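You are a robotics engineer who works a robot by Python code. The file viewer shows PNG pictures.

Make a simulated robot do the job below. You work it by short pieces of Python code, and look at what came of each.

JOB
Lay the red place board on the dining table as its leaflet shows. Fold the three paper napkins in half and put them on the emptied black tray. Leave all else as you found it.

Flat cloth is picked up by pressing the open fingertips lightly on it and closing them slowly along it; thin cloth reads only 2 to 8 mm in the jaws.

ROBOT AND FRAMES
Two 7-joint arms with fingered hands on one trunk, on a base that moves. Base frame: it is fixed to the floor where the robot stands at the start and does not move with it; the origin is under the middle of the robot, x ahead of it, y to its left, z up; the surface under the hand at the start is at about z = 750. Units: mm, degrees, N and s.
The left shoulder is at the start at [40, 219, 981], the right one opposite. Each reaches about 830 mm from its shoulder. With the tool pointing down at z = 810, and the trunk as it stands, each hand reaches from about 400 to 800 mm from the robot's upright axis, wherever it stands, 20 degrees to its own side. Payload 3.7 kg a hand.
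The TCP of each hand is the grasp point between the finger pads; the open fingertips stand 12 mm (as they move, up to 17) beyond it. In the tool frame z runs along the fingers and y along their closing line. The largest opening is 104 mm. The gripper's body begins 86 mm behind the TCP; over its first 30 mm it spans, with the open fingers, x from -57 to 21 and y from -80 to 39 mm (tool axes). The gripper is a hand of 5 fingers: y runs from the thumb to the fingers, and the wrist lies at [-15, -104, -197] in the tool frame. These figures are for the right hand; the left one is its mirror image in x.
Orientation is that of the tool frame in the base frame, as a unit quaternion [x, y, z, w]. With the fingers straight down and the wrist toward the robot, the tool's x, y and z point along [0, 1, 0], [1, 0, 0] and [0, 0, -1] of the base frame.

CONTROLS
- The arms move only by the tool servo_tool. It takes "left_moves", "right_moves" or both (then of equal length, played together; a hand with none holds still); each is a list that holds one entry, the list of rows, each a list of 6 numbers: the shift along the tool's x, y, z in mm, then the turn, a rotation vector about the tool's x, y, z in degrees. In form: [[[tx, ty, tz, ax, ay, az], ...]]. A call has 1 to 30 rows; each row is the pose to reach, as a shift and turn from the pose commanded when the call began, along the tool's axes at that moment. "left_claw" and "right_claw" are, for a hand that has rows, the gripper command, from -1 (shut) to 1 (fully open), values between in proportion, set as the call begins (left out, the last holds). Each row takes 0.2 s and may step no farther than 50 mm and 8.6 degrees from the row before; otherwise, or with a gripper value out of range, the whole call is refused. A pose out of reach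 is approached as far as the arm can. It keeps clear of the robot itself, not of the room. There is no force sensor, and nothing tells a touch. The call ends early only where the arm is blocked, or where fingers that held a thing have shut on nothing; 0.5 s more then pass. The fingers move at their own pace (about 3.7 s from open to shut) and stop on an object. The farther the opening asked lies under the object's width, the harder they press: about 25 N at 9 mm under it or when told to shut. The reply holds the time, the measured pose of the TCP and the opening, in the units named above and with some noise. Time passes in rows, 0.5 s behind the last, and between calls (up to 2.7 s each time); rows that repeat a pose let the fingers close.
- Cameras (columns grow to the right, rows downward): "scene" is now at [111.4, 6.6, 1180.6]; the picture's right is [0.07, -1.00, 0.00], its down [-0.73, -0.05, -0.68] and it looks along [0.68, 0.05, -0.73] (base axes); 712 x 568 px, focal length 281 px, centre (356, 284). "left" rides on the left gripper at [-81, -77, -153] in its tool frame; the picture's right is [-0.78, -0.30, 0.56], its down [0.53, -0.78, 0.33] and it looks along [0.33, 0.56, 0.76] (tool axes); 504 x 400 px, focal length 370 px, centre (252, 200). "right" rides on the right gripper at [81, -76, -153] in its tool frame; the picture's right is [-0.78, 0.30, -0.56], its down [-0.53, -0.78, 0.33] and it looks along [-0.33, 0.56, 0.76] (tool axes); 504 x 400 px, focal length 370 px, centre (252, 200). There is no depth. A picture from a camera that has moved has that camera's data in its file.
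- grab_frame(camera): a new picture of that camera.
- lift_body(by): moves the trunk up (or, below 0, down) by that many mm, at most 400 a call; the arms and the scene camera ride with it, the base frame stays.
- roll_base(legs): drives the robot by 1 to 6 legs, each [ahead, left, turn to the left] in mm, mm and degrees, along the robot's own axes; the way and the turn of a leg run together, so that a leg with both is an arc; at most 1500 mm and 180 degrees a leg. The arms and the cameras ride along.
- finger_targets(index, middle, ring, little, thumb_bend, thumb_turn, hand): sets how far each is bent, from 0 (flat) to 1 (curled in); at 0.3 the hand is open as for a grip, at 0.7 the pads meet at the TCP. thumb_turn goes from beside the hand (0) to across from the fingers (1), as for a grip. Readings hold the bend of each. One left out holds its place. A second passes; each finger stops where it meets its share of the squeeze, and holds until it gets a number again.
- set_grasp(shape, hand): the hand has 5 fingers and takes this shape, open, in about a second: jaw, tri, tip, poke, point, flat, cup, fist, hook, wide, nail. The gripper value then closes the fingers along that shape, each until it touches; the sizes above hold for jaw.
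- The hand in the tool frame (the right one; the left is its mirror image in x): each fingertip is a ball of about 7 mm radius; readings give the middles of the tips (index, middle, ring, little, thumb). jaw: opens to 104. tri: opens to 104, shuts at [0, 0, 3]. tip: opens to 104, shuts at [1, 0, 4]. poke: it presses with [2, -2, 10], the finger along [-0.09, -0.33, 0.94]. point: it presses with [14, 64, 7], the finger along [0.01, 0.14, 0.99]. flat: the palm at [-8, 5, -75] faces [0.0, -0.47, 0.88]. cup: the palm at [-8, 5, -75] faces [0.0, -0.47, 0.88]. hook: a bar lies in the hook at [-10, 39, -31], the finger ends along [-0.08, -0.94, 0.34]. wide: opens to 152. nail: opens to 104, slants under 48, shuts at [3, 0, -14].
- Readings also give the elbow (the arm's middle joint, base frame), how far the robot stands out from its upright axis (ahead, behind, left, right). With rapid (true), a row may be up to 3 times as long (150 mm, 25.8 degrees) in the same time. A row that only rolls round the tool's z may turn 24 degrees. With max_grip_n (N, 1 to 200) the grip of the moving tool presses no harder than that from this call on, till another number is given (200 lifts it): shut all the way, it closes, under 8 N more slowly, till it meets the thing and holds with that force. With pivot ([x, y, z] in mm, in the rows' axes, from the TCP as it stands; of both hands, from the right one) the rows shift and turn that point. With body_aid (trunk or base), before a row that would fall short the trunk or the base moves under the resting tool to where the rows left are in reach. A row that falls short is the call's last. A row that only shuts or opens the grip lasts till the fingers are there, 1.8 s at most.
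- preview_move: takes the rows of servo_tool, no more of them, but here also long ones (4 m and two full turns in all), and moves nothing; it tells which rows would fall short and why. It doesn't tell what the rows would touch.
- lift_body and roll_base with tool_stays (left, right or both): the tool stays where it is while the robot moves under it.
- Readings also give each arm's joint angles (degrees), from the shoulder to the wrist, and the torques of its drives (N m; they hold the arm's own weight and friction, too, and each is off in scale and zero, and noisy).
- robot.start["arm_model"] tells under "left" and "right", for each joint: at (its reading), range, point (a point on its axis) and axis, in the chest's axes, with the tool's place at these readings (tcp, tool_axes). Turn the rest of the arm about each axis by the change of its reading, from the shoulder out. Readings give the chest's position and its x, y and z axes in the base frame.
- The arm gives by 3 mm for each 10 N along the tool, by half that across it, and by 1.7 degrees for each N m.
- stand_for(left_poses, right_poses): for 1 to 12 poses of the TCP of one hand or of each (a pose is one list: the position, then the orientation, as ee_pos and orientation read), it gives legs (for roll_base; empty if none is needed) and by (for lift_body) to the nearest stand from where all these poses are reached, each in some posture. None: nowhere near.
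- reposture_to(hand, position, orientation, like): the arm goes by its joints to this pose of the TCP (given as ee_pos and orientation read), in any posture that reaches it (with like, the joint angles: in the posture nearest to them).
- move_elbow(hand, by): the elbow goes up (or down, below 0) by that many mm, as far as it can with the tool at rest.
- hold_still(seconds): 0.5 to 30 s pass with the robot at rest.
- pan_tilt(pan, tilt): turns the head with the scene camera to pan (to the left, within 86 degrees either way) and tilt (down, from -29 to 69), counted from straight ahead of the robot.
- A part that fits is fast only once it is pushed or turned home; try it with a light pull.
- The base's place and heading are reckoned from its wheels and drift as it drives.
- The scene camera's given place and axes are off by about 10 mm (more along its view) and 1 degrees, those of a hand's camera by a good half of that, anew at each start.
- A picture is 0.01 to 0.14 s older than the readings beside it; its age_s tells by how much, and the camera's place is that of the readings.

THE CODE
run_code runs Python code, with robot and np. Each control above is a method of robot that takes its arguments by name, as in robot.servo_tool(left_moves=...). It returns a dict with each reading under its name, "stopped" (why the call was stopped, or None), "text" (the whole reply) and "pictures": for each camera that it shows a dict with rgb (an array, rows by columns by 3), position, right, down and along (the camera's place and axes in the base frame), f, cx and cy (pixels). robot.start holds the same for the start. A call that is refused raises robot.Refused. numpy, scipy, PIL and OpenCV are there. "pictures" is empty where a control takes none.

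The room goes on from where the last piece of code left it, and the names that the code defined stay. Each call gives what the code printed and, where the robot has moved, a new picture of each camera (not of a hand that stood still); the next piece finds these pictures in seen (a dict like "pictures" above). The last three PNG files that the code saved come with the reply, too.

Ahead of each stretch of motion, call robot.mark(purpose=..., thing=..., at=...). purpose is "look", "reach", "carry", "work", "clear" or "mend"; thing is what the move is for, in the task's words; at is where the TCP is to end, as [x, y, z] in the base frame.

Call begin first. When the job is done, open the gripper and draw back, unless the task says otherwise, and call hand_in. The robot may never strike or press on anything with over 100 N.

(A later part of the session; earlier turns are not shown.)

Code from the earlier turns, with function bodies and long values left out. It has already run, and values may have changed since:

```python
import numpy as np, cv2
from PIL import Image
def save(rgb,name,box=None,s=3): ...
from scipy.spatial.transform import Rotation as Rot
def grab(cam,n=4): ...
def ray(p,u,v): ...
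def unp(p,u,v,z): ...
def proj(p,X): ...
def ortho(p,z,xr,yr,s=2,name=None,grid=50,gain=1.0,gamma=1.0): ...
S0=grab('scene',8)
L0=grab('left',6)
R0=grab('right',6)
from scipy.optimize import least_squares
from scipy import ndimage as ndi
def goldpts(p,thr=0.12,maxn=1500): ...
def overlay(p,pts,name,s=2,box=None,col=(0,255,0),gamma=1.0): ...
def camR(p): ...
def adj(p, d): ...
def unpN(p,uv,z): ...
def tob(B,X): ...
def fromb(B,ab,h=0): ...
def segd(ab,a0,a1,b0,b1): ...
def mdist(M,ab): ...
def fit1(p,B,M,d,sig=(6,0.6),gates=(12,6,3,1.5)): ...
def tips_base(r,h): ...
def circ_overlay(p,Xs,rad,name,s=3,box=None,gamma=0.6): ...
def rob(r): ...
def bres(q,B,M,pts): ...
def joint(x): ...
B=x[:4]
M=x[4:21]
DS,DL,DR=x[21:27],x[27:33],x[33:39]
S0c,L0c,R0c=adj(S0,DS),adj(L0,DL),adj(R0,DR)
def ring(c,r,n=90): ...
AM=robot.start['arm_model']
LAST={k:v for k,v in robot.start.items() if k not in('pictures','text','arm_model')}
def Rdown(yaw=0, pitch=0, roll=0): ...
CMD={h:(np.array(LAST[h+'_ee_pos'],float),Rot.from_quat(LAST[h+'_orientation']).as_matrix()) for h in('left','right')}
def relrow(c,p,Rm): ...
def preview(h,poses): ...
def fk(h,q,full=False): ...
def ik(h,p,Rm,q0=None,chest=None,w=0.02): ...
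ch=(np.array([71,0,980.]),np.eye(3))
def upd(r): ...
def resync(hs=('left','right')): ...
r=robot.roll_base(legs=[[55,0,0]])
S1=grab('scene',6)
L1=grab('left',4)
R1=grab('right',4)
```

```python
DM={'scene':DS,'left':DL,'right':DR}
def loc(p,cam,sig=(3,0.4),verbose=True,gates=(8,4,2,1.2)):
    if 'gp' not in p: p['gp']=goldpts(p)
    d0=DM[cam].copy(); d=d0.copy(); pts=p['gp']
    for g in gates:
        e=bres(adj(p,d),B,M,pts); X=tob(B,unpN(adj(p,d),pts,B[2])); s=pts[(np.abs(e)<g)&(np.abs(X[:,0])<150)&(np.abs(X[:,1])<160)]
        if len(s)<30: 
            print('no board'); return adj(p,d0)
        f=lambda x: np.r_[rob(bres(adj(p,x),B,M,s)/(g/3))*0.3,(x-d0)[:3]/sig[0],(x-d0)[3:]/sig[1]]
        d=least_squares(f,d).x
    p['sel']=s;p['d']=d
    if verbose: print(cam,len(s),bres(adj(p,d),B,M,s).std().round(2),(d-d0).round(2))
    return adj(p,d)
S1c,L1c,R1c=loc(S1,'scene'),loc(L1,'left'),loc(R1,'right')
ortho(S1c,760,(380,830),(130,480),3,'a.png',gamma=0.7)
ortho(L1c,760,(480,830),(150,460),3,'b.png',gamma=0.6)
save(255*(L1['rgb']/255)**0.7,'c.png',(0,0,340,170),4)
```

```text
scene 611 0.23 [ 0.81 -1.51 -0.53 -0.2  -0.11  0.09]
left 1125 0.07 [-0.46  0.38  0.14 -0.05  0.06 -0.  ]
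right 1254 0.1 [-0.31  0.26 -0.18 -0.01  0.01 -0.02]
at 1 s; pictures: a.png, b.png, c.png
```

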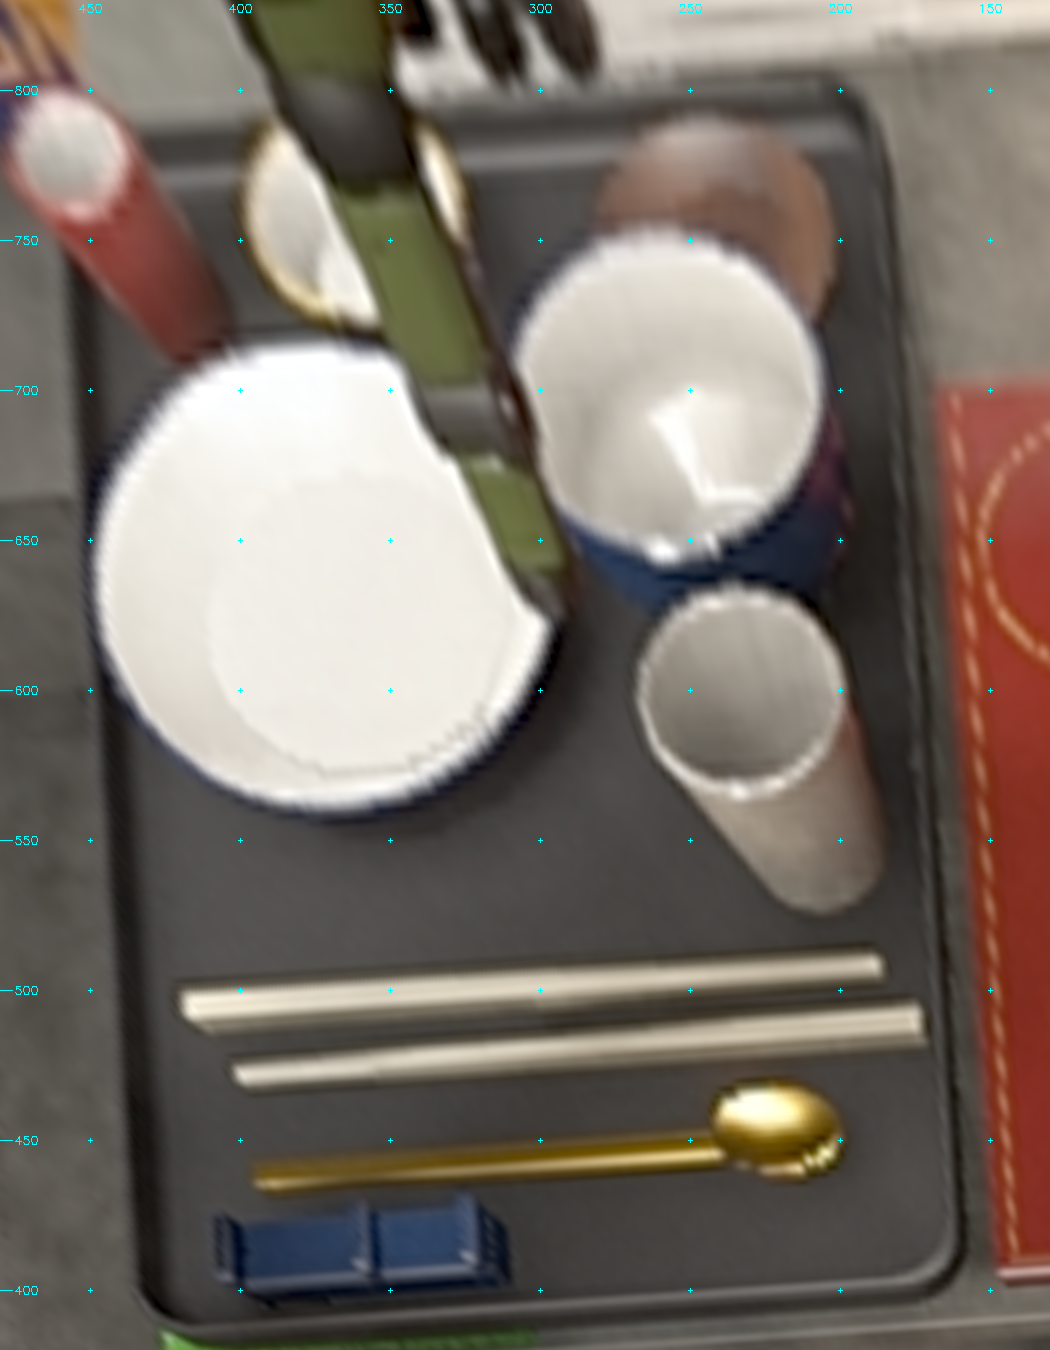

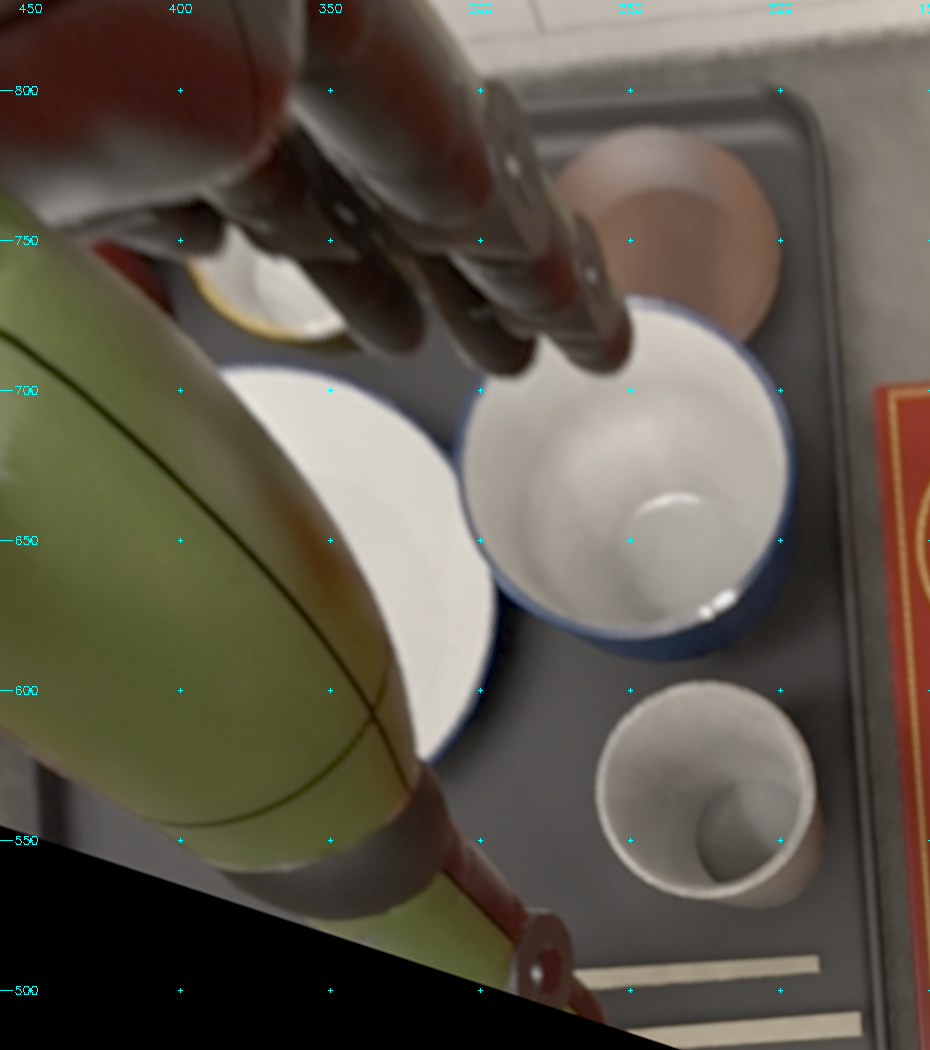

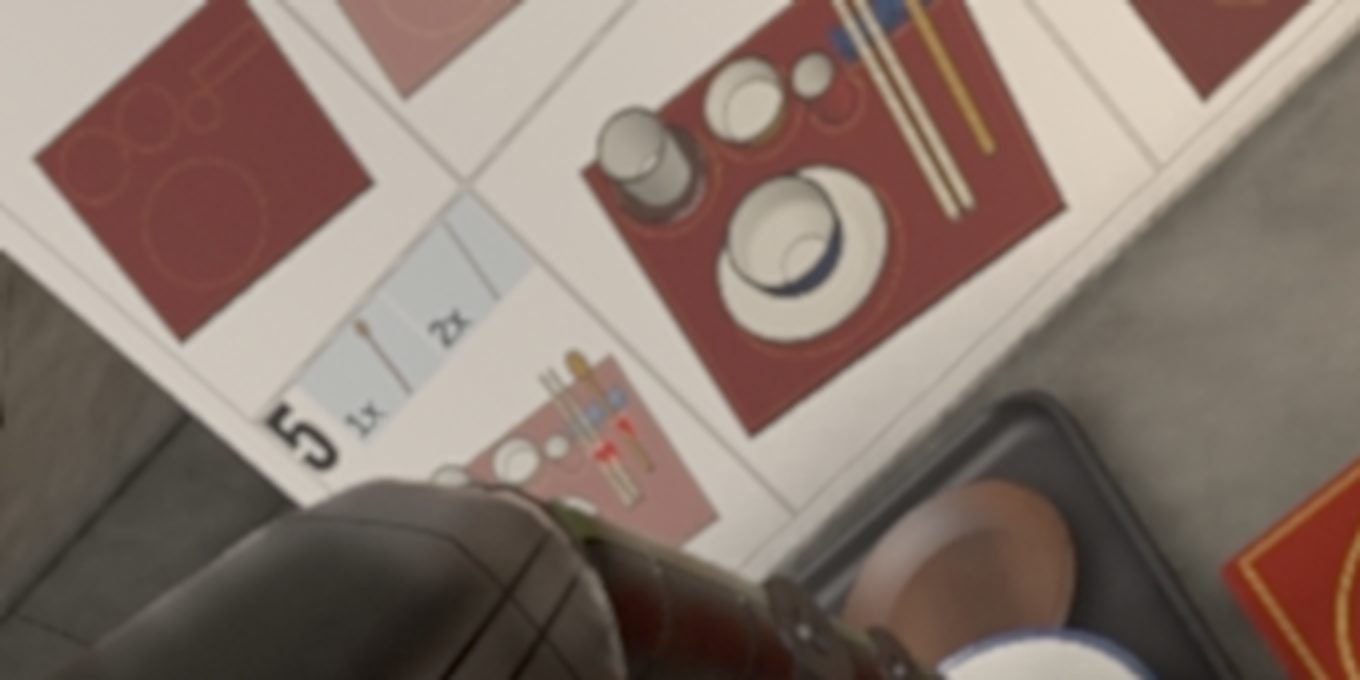

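```python
def samp(im,uv): 
    return np.stack([ndi.map_coordinates(im[...,c],[uv[...,1]-0.5,uv[...,0]-0.5],order=1,mode='nearest') for c in range(3)],-1)
def fitring(vs,c,r,w=(3,2,1.5),arcs=None,feat=None,fixz=False,show=None):
    x=np.r_[c,r].astype(float)
    for ww in w:
        obs=[]
        for i,p in enumerate(vs):
            t=np.radians(np.arange(0,360,4.)) if arcs is None or arcs[i] is None else np.radians(np.concatenate([np.arange(a,b,3.) for a,b in arcs[i]]))
            dr=np.arange(-ww-1,ww+1.01,0.25)
            X=np.stack([x[0]+(x[3]+dr)[None]*np.cos(t)[:,None],x[1]+(x[3]+dr)[None]*np.sin(t)[:,None],np.full((len(t),len(dr)),x[2])],-1)
            uv=proj(p,X); v=samp(np.sqrt(np.asarray(p['rgb'],float)),uv)
            if feat is None: g=np.linalg.norm(v[:,4:]-v[:,:-4],axis=-1)
            else: g=(v[:,:-4]-v[:,4:])@np.array(feat,float)
            j=g.argmax(1); ok=(j>0)&(j<g.shape[1]-1)&(g.max(1)>0.15)
            obs.append(uv[np.arange(len(t)),j+2][ok])
        def f(y):
            z=c[2] if fixz else y[2]
            return np.concatenate([np.hypot(*(unpN(p,o,z)[:,:2]-y[:2]).T)-y[3] for p,o in zip(vs,obs)]+[[0.01*(y[2]-c[2])]])
        x=least_squares(f,x,loss='cauchy',f_scale=0.5).x
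    e=f(x); print('ring',x[:3].round(1),'dia',(2*x[3]).round(1),'mad',np.median(np.abs(e)).round(2),len(e))
    return x
V4=[S0c,S1c,L0c,L1c]
cup=fitring(V4,(551.8,207.8,806.6),31,feat=(1,1,1))
bowl=fitring(V4,(645.5,233.8,802),49,feat=(1,1,0))
plate=fitring(V4,(620,358,775),75,w=(4,3,2),feat=(1,1,0),arcs=[[(10,250)],[(-10,260)],[(215,280)],[(235,360)]])
coas=fitring(V4,(741.5,238.8,767),40.5,feat=(1,0,-0.5),arcs=[[(-110,60)],[(-110,80)],[(-120,100)],[(-125,50)]])
def tri(obs):
    A=np.zeros((3,3));b=np.zeros(3)
    for p,u,v in obs:
        o,d=ray(p,u,v);d=d/np.linalg.norm(d);Pm=np.eye(3)-np.outer(d,d);A+=Pm;b+=Pm@o
    X=np.linalg.solve(A,b); return X,[np.round(proj(p,X)-[u,v],1) for p,u,v in obs]
save(S1['rgb'],'a.png',(210,70,400,220),6)
pts=np.concatenate([ring(o[:3],o[3],60) for o in(cup,bowl,plate,coas)])
overlay(L1c,proj(L1c,pts),'b.png',4,(130,90,400,360),gamma=0.6)
overlay(S1c,proj(S1c,pts),'c.png',8,(170,200,310,300),gamma=0.6)
```

```text
ring [551.4 208.4 806.4] dia 61.7 mad 0.25 347
ring [640.9 232.2 805.2] dia 94.1 mad 0.54 252
ring [623.3 361.7 772.8] dia 148.0 mad 0.79 196
ring [737.5 237.9 768.9] dia 80.6 mad 0.58 236
at 1 s; pictures: a.png, b.png, c.png
```

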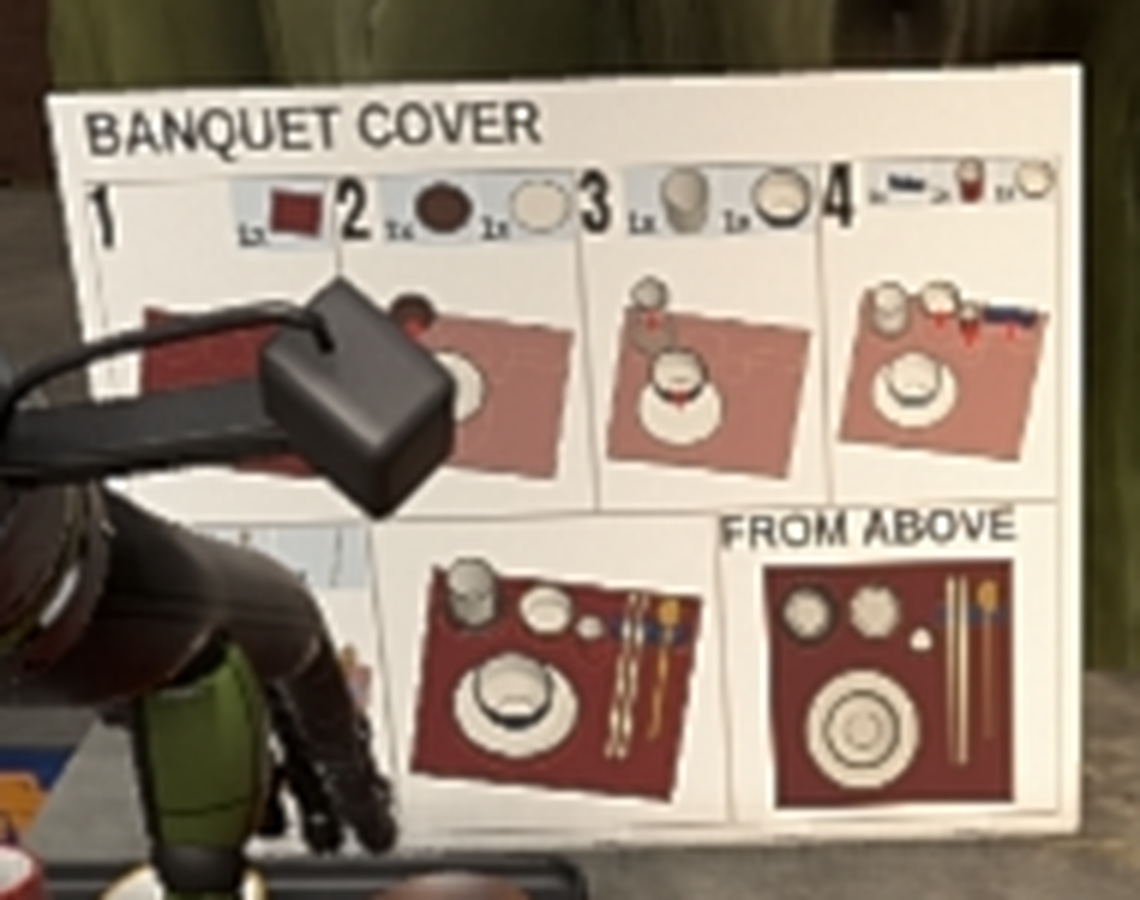

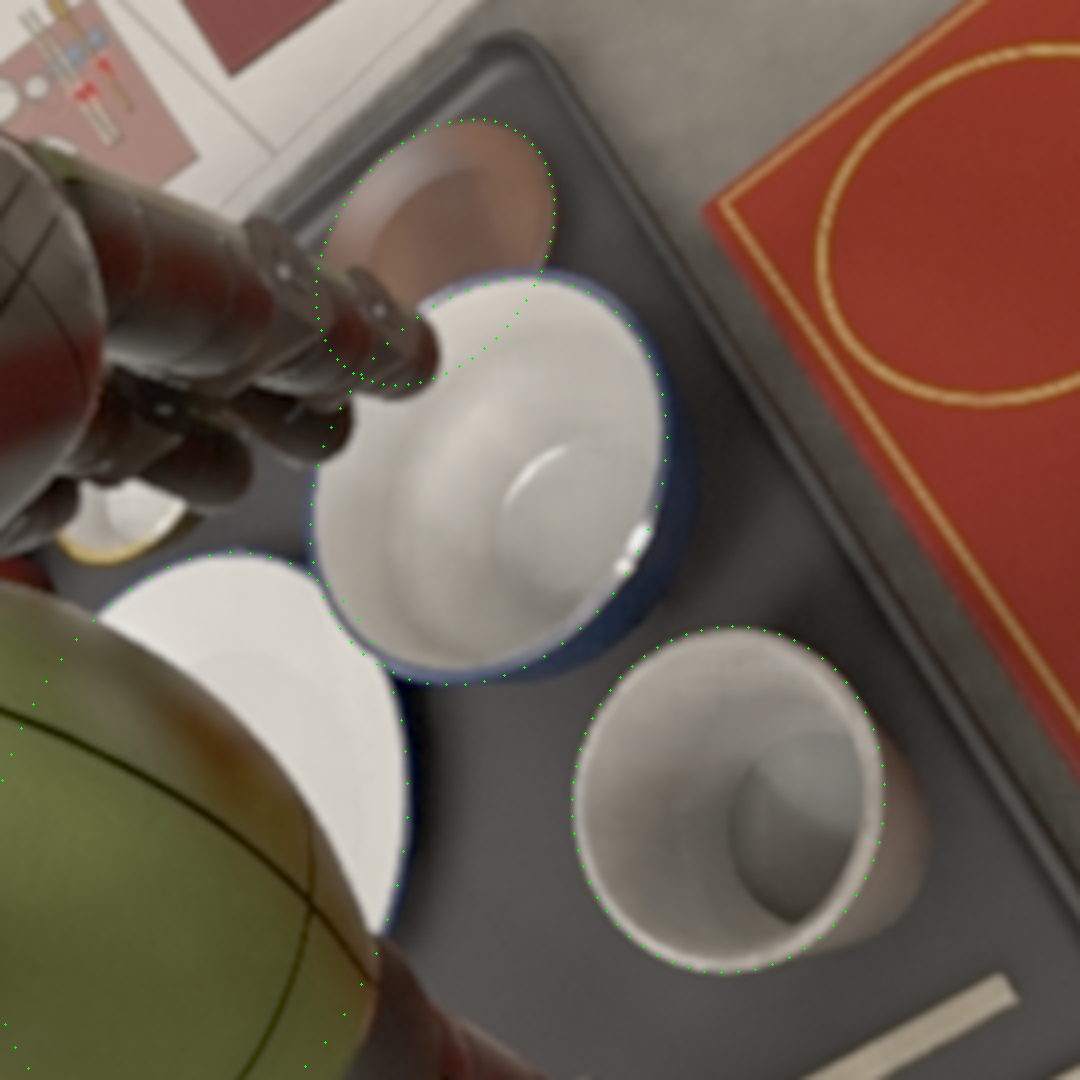

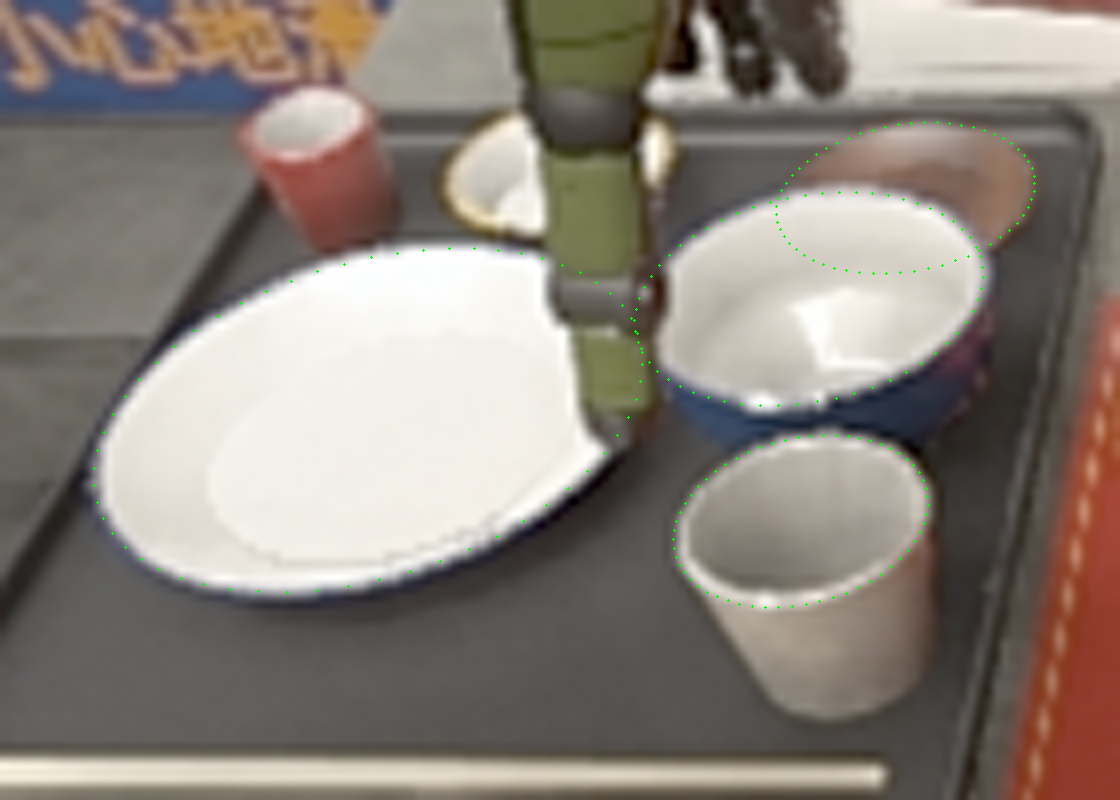

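```python
LP=[]
for a,b in [((188,109.3),(278.7,198.3)),((266.5,51.8),(321.7,203.8)),((145.8,43.3),(282.5,164.3)),((8.5,39.5),(234.7,121.3)),((301.5,25.3),(339.3,204.7))]:
    X,e=tri([(L1c,*a),(S1c,*b)]); print(X.round(1),e); LP.append(X)
LP=np.array(LP); c0=LP.mean(0); n=np.linalg.svd(LP-c0)[2][2]; print(n)
def onplane(p,u,v,c0=c0,n=n):
    o,d=ray(p,u,v); return o+d*((c0-o)@n)/(d@n)
for uv in [(217.8,86),(390.3,80.8),(389.7,208.7)]: print(onplane(S1c,*uv).round(0))
# tray rim and table heights from epipolar-free comparison of orthos at several heights
ims=[]
for z in (752,760,768):
    a=ortho(L0c,z,(380,520),(120,260),3,None,gamma=0.6); b=ortho(S1c,z,(380,520),(120,260),3,None,gamma=0.6)
    ims.append(np.concatenate([a,b],0))
Image.fromarray(np.concatenate(ims,1)).save('a.png')
ims=[]
for z in (752,760,768):
    a=ortho(L1c,z,(700,840),(150,290),3,None,gamma=0.6); b=ortho(S1c,z,(700,840),(150,290),3,None,gamma=0.6)
    ims.append(np.concatenate([a,b],0))
Image.fromarray(np.concatenate(ims,1)).save('b.png')
```

```text
[821.7 267.7 791.9] [array([ 0.2, -0.2]), array([-0.1,  0. ])]
[841.  156.3 767.6] [array([-0. ,  0.4]), array([ 0.1, -0.1])]
[851.9 248.8 870.1] [array([ 0.1, -0.7]), array([-0.2,  0.2])]
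[910.5 368.8 949.8] [array([-0.1, -0.5]), array([-0.1,  0.2])]
[836.5 107.1 768.7] [array([-0. , -0.1]), array([-0.,  0.])]
[ 0.85058625  0.14494582 -0.50546389]
[ 936.  396. 1018.]
[1004.  -14. 1015.]
[851. -32. 752.]
at 1 s; pictures: a.png, b.png
```

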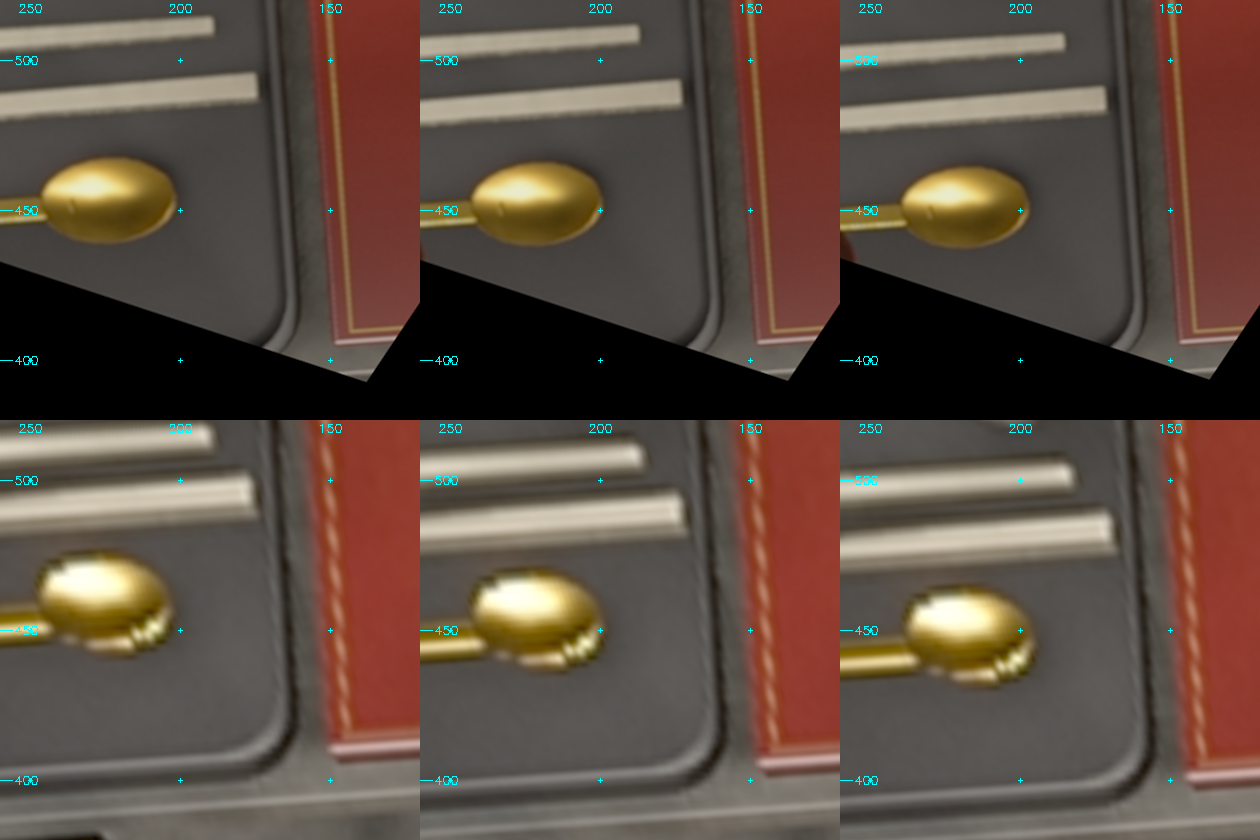

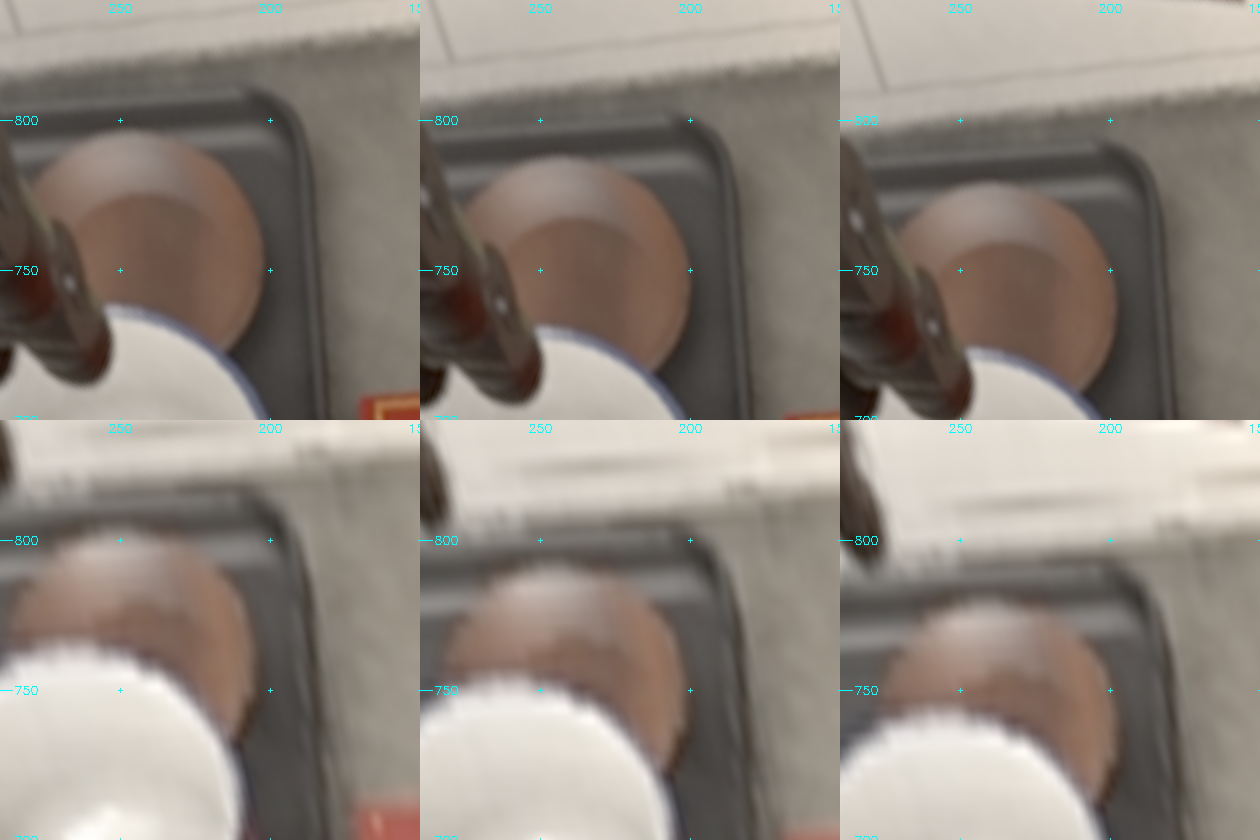

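```python
from scipy.spatial.transform import Slerp
from scipy.interpolate import PchipInterpolator
def meas(h): return np.array(LAST[h+'_ee_pos'],float),Rot.from_quat(LAST[h+'_orientation']).as_matrix()
def claw(w): return float(np.clip(w/52.0-1,-1,1))
def plan(start,way,v=35,w=7,n=None,blend=25,ease=0.75,vend=None):
    # polyline through way (pos,R), corners rounded, eased at both ends; v mm/row, w deg/row at most
    Ps=np.array([start[0]]+[np.asarray(a[0],float) for a in way]); Rs=Rot.from_matrix([start[1]]+[a[1] for a in way])
    vs=[a[2] if len(a)>2 else v for a in way]
    seg=np.array([max(np.linalg.norm(Ps[i+1]-Ps[i])/vs[i],np.degrees((Rs[i].inv()*Rs[i+1]).magnitude())/w,0.05) for i in range(len(way))])
    T=np.r_[0,np.cumsum(seg)]; dt=0.02; pad=ease
    t=np.arange(-2*pad,T[-1]+2*pad+dt,dt); tc=np.clip(t,0,T[-1])
    Pp=np.stack([np.interp(tc,T,Ps[:,k]) for k in range(3)],1); Q=Slerp(T,Rs)(tc).as_quat()
    for i in range(1,len(Q)):
        if Q[i]@Q[i-1]<0: Q[i]*=-1
    k=max(1,int(2*pad/dt)); Pp=ndi.uniform_filter1d(Pp,k,axis=0,mode='nearest'); Q=ndi.uniform_filter1d(Q,k,axis=0,mode='nearest')
    N=n or int(np.ceil(T[-1]+2*pad-0.3)); ts=-pad+(T[-1]+2*pad)*np.arange(1,N+1)/N
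    out=[(np.array([np.interp(s,t,Pp[:,k]) for k in range(3)]),Rot.from_quat([np.interp(s,t,Q[:,k]) for k in range(4)]).as_matrix()) for s in ts]
    out[-1]=(Ps[-1],Rs[-1].as_matrix()); return out
def report(h):
    p,Rm=meas(h); e=p-CMD[h][0]; a=np.degrees(Rot.from_matrix(Rm@CMD[h][1].T).as_rotvec())
    print(h,'pos',p,'err',e.round(1),a.round(1),'w',LAST[h+'_width'],'bend',LAST[h+'_bend']); print('   q',LAST[h+'_joint angles'],'tq',LAST[h+'_joint torques'])
    return e,a
def run(rows,grip=None,free=True,quiet=False,**kw):
    hs=list(rows); N=len(rows[hs[0]]); first=True
    for i0 in range(0,N,30):
        args=dict(kw)
        for h in hs:
            args[h+'_moves']=[[relrow(CMD[h],p,Rm) for p,Rm in rows[h][i0:i0+30]]]
            if first and grip and grip.get(h) is not None: args[h+'_claw']=grip[h]
        r=robot.servo_tool(**args); upd(r); first=False
        for h in hs: CMD[h]=rows[h][i0:i0+30][-1]
        extra=[l for l in r['text'].split('\n') if not any(l.startswith(k+':') for k in r)]
        if extra and not quiet: print(extra)
        if r['stopped']:
            print('STOPPED',r['stopped']); 
            for h in hs: report(h)
            resync(hs); return r
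    for h in hs:
        if quiet: p,Rm=meas(h); e=p-CMD[h][0]; a=np.degrees(Rot.from_matrix(Rm@CMD[h][1].T).as_rotvec())
        else: e,a=report(h)
        if free and np.linalg.norm(e)<4: CMD[h]=(CMD[h][0]+0.3*e,Rot.from_rotvec(np.radians(0.2*a)).as_matrix()@CMD[h][1])
    return r
def go(h,way,grip=None,free=True,quiet=False,v=35,w=7,n=None,ease=0.75,**kw):
    return run({h:plan(CMD[h],way,v=v,w=w,n=n,ease=ease)},{h:grip},free,quiet,**kw)
def shot(cam,n=3):
    p=grab(cam,n); p['st']=dict(LAST); return p
CMD['left']=(CMD['left'][0],Rdown(0)); CMD['right']=(CMD['right'][0],Rdown(0))
Rc=Rdown(55); cz=np.array([738,238,0.])-5*Rc[:,0]
way=[((660,220,890),Rdown(38)),((cz[0],cz[1],850),Rc)]
rows=plan(CMD['left'],way); print(len(rows),preview('left',rows))
robot.mark(purpose='reach',thing='brown coaster',at=[cz[0],cz[1],772])
r=run({'left':rows},{'left':claw(94)})
L2=shot('left',4);S2=shot('scene',4)
```

```text
10 every row is in reach
left fingertips at the last pose, as now bent (base frame): [[778.0, 279.0, 847.0], [765.0, 289.0, 846.0], [752.0, 300.0, 850.0], [738.0, 306.0, 869.0], [706.0, 186.0, 849.0]]
left pos [740.  234.  850.3] err [-2.1 -1.1  0.3] [-0.3  0.2 -0.3] w 95.9 bend [0.33, 0.34, 0.34, 0.33, 0.33, 0.98]
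   q [91.3, 15.1, -74.6, 45.4, 43.1, -96.1, 78.3] tq [21.45, 0.37, 3.43, 1.13, -0.84, 0.1, 0.25]
at 5 s; pictures: scene, left
```

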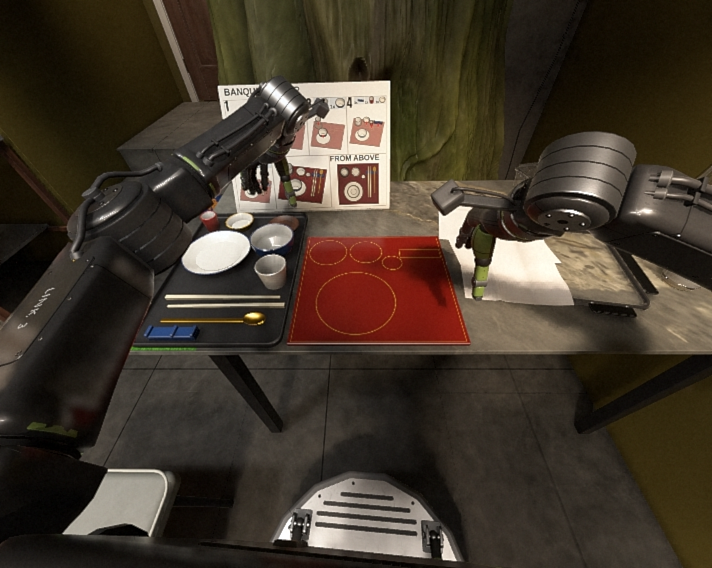

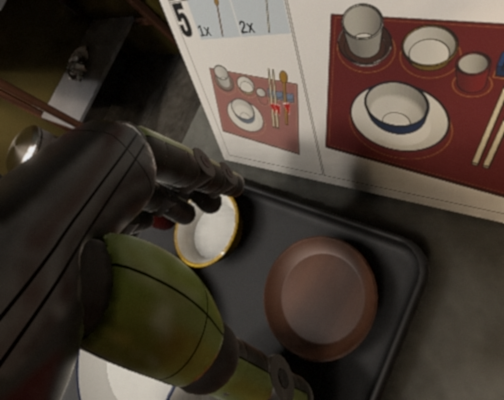

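```python
S2c=loc(S2,'scene'); L2c=adj(L2,DM['left'])
print(LAST['left_fingertips'],LAST['chest position'],LAST['chest axes'])
c2=fitring([L2c],(738,238,768),40.5,w=(6,4,2),feat=(1,0,-0.5),fixz=True)
c3=fitring([L2c,L1c,L0c],(738,238,768),40.5,w=(6,4,2),feat=(1,0,-0.5),arcs=[None,[(-125,50)],[(-120,100)]])
dish=fitring([S2c,L1c,L2c],(735,345,777),35,w=(5,3,2),feat=(1,0.5,0),arcs=[None,[(110,200)],[(130,330)]])
ortho(L2c,768,(640,830),(160,420),4,'a.png',gamma=0.6)
ortho(S2c,768,(640,830),(160,480),4,'b.png',gamma=0.7)
circ_overlay(L2c,tips_base(LAST,'left'),7,'c.png',3,(100,120,400,400))
```

```text
scene 626 0.25 [ 0.35 -1.53 -0.26 -0.16 -0.06  0.05]
[[-5.6, 54.7, 4.0], [10.7, 53.9, 3.8], [27.4, 55.1, 0.5], [43.9, 54.3, -16.9], [0.2, -54.7, 3.3]] [57.3, -0.4, 979.9] [[1.0, -0.0008, -0.0022], [0.0008, 1.0, 0.0003], [0.0022, -0.0003, 1.0]]
ring [740.6 236.5 768. ] dia 80.8 mad 0.27 89
ring [740.2 237.6 767.2] dia 80.8 mad 0.71 219
ring [741.9 352.  772.4] dia 70.6 mad 0.43 183
at 5 s; pictures: a.png, b.png, c.png
```

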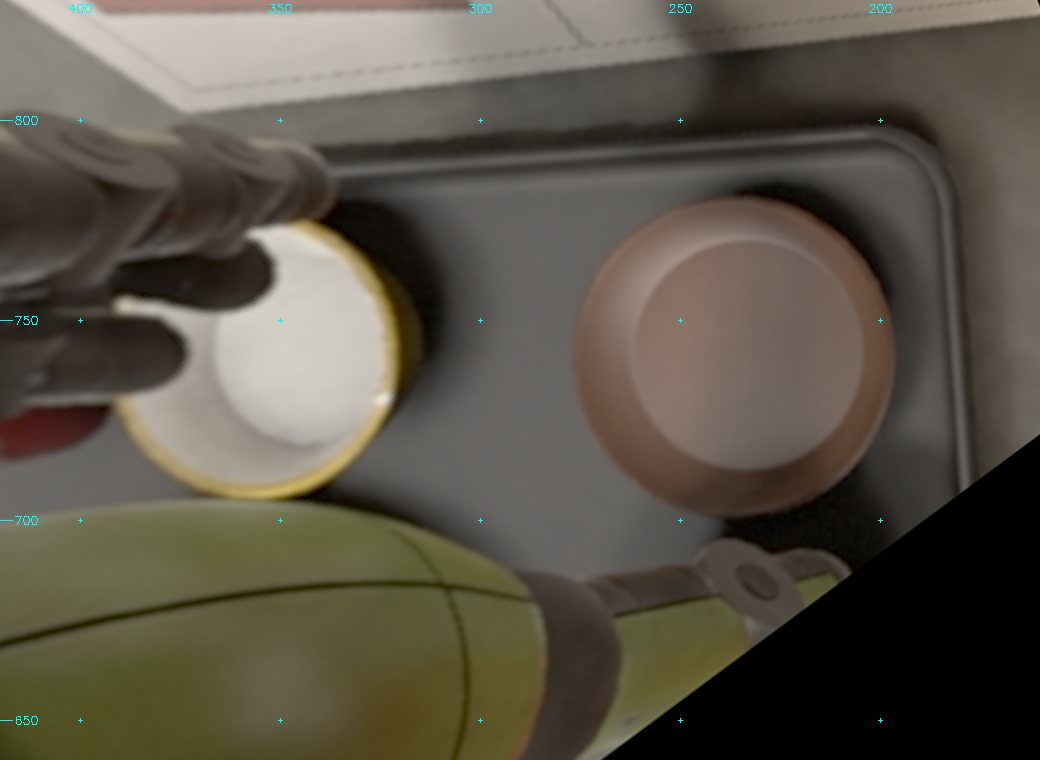

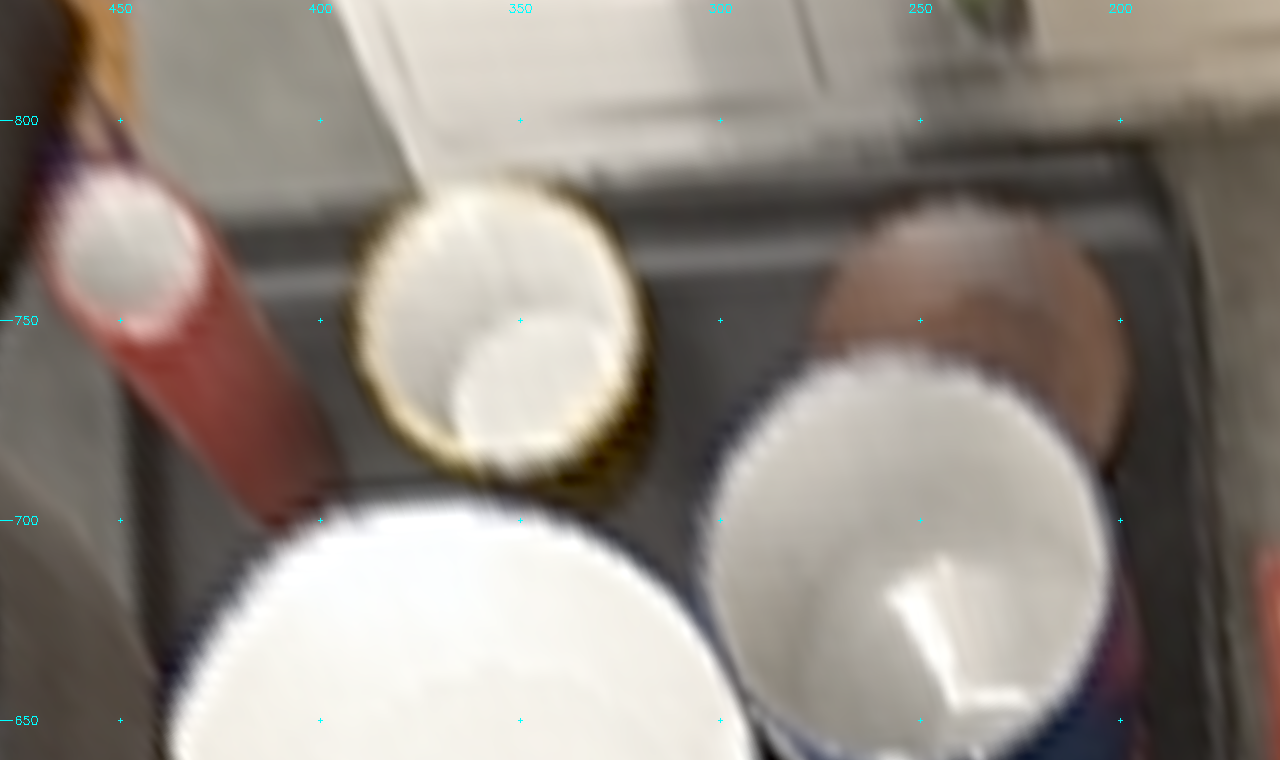

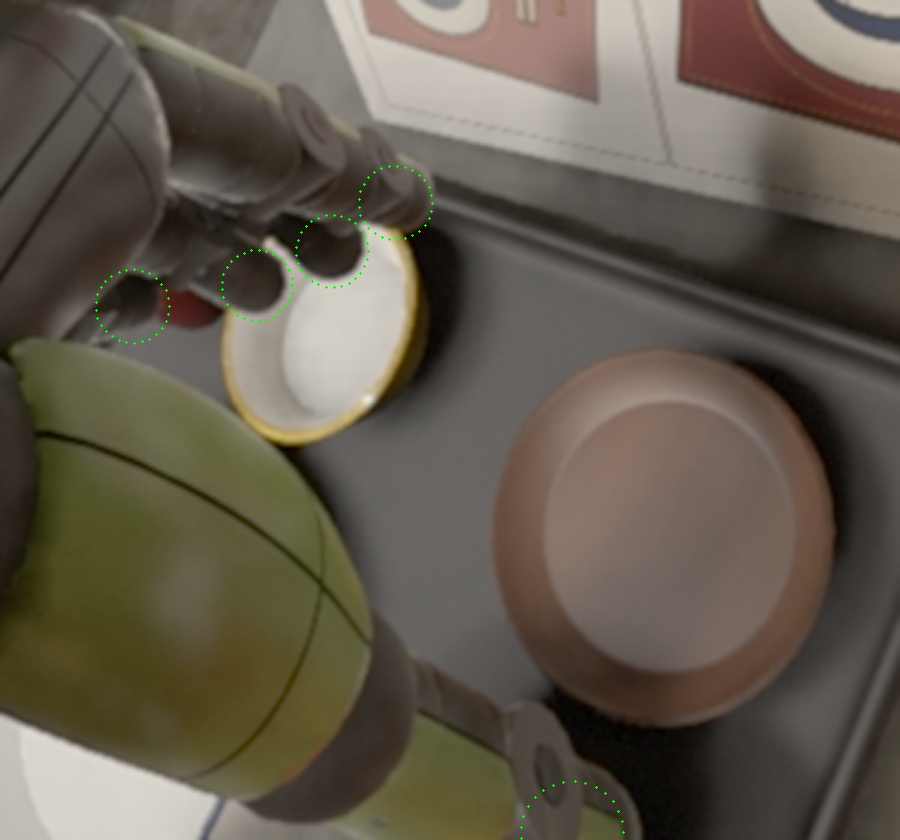

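```python
Rc=Rdown(56)
r=go('left',[((743.6,235.7,800),Rc,30),((743.6,235.7,772),Rc,12)],grip=claw(88))
print(LAST['left_fingertips'])
L3=shot('left',3)
circ_overlay(adj(L3,DM['left']),tips_base(LAST,'left'),7,'a.png',3,(100,100,450,400))
```

```text
left pos [741.8 235.1 772.4] err [-1.8 -0.6  0.4] [-0.4  0.4  0.2] w 88.9 bend [0.36, 0.36, 0.36, 0.37, 0.37, 0.98]
   q [83.6, 15.2, -74.9, 45.5, 39.8, -91.1, 83.0] tq [21.03, 0.7, 3.32, 1.08, -0.91, 0.13, 0.22]
[[-5.5, 52.5, 3.6], [11.3, 50.3, 4.2], [27.5, 52.3, 1.0], [41.9, 51.8, -16.2], [-0.1, -52.0, 3.0]]
at 6 s; pictures: scene, left, a.png
```

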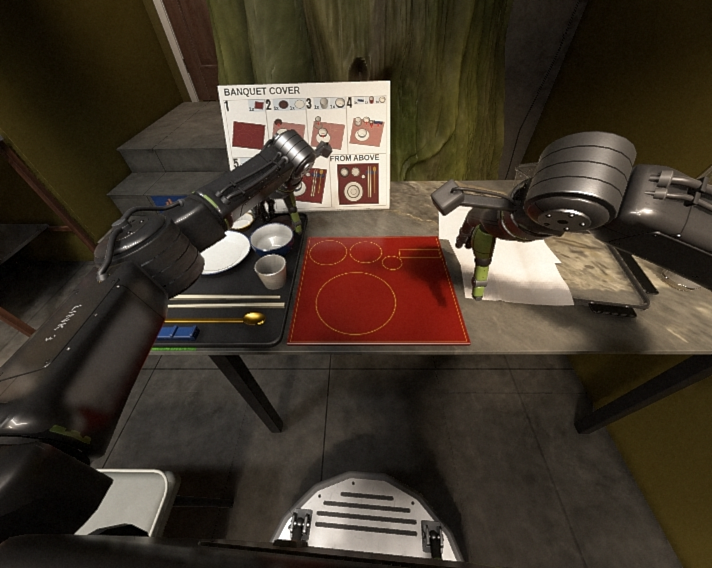

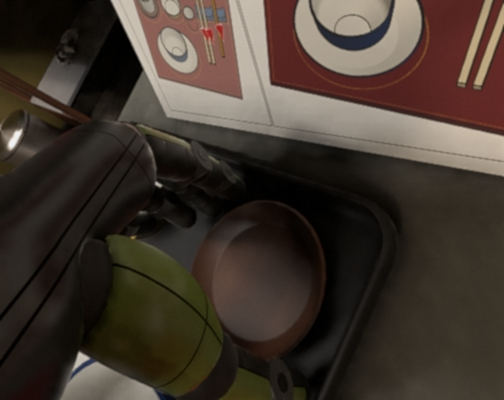

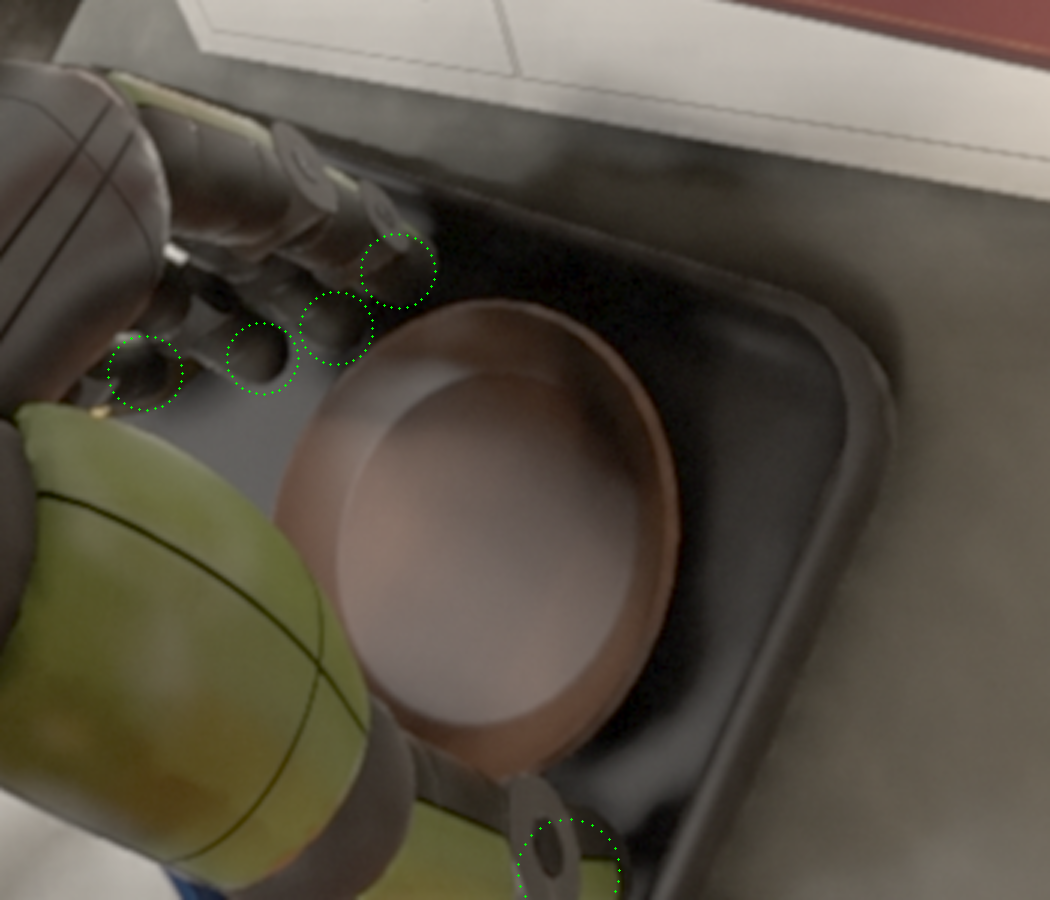

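```python
L3c=adj(L3,DM['left'])
c=fitring([L2c,L3c],(740.6,236.5,768),40.5,w=(4,2,1.5),feat=(1,0,-0.5),arcs=[None,[(-100,110)]])
def intool(h,X,stt=None):
    stt=stt or LAST; return Rot.from_quat(stt[h+'_orientation']).as_matrix().T@(np.asarray(X,float)-np.array(stt[h+'_ee_pos']))
print(intool('left',c[:3]))
w_=fitring([L2c,L3c],(740.6,236.5,760),29.5,w=(3,2,1.5))
```

```text
ring [741.5 234.7 771.7] dia 79.7 mad 0.26 157
[ 0.0143303  -0.48170259  0.72911567]
ring [741.  235.5 762.8] dia 58.7 mad 0.3 179
at 6 s; pictures: none, as the robot has not moved
```

```python
p0,R0m=CMD['left']
r=run({'left':[(p0+[0,0,-1.5],R0m)]*4},{'left':-1},free=False,max_grip_n=10)
print(LAST['left_fingertips'],LAST['time_s'])
```

```text
left pos [741.9 234.8 771.2] err [-1.2 -0.7  0.6] [-0.3  0.3  0.1] w 72.5 bend [0.4, 0.4, 0.44, 0.44, 0.44, 0.99]
   q [83.5, 15.1, -74.9, 45.4, 39.7, -91.0, 83.1] tq [20.86, 0.39, 3.17, 0.92, -0.85, 0.14, 0.17]
[[-5.5, 44.4, 3.5], [11.0, 45.8, 4.6], [26.8, 40.8, -0.3], [41.5, 43.2, -12.7], [1.1, -43.6, 3.4]] 7.3
at 7 s; pictures: scene, left
```

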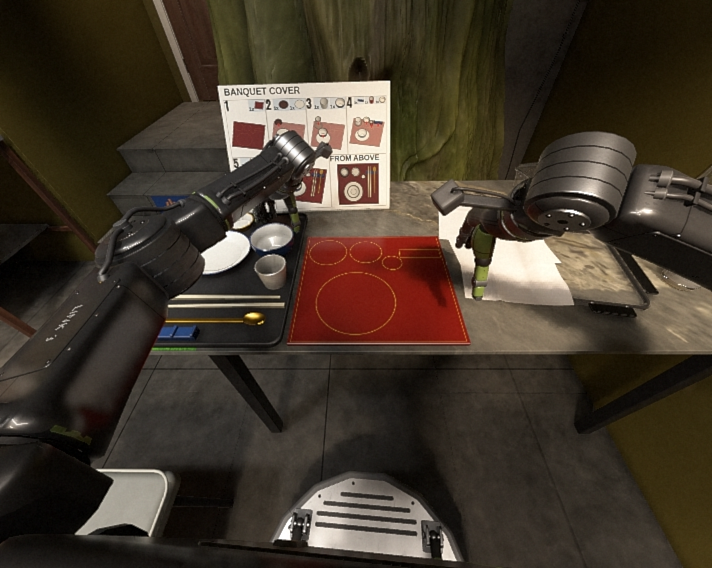

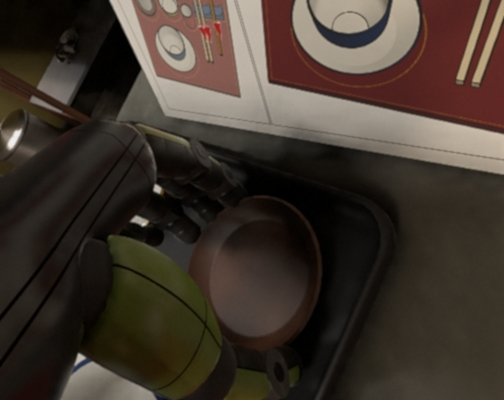

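```python
T_co=fromb(B,M[3:5]); T_pl=fromb(B,M[0:2]); T_di=fromb(B,M[6:8]); T_rc=fromb(B,M[9:11])
robot.mark(purpose='carry',thing='brown coaster',at=[T_co[0],T_co[1],773])
p0,R0m=CMD['left']
way=[((p0[0],p0[1],812),R0m,18),((735,165,832),Rdown(35),30),((T_co[0],T_co[1],800),Rdown(5),28)]
r=go('left',way)
L4=shot('left',4); print(LAST['left_fingertips'])
```

```text
STOPPED stopped in row 4 (left hand): the held thing left the tool; the commanded pose is now the measured one
left pos [741.7 229.7 809.9] err [ 92.1 118.8   9.9] [-0.   0.3 49.4] w 39.4 bend [0.54, 0.52, 0.51, 0.55, 0.59, 1.0]
   q [87.5, 15.2, -75.8, 46.5, 42.2, -93.2, 80.8] tq [20.42, -0.6, 3.29, 0.36, -0.9, 0.25, 0.14]
[[-6.3, 27.8, 3.8], [10.8, 29.8, 4.0], [26.7, 32.0, 0.5], [42.1, 29.8, -12.6], [0.8, -22.3, 2.8]]
at 10 s; pictures: scene, left
```

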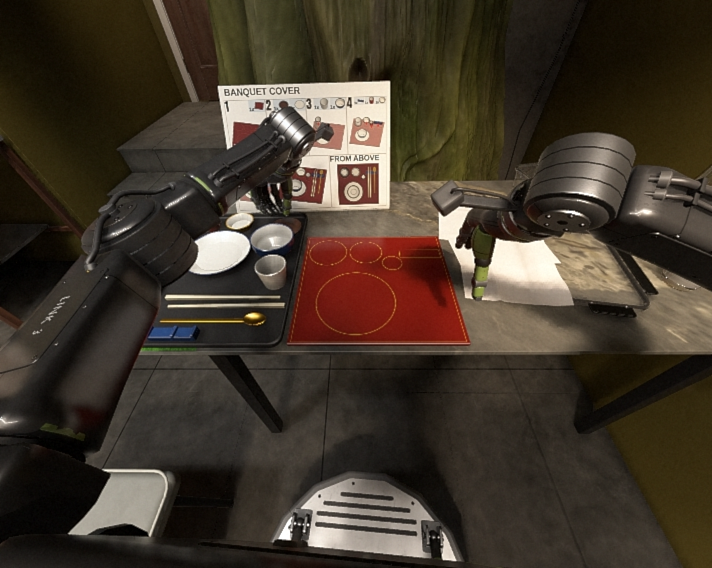

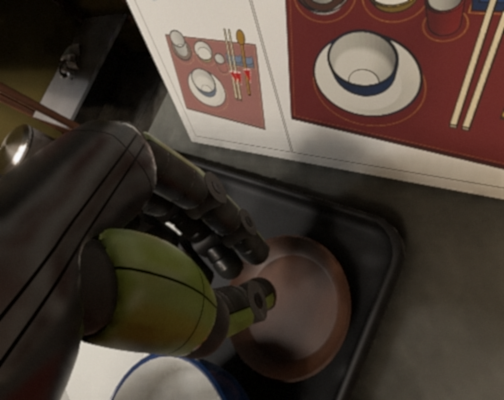

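```python
L4c=adj(L4,DM['left'])
a=circ_overlay(L4c,tips_base(LAST,'left'),7,None,5,(160,200,300,340),gamma=0.5)
b=circ_overlay(L4,tips_base(LAST,'left'),7,None,5,(160,200,300,340),gamma=0.5)
Image.fromarray(np.concatenate([a,b],1)).save('a.png')
c=fitring([L4c],(740.6,236.5,770),40.2,w=(6,4,2),feat=(1,0,-0.5),arcs=[[(-170,30)]],fixz=True)
S4=shot('scene',6); S4c=loc(S4,'scene')
circ_overlay(S4c,tips_base(LAST,'left'),7,'b.png',10,(230,160,330,260),gamma=0.5)
ortho(L4c,768,(640,830),(160,420),4,'c.png',gamma=0.6)
```

```text
ring [742.8 223.7 770. ] dia 60.0 mad 0.55 54
scene 613 0.27 [ 1.02 -1.23 -0.1  -0.14 -0.13  0.17]
at 10 s; pictures: a.png, b.png, c.png
```

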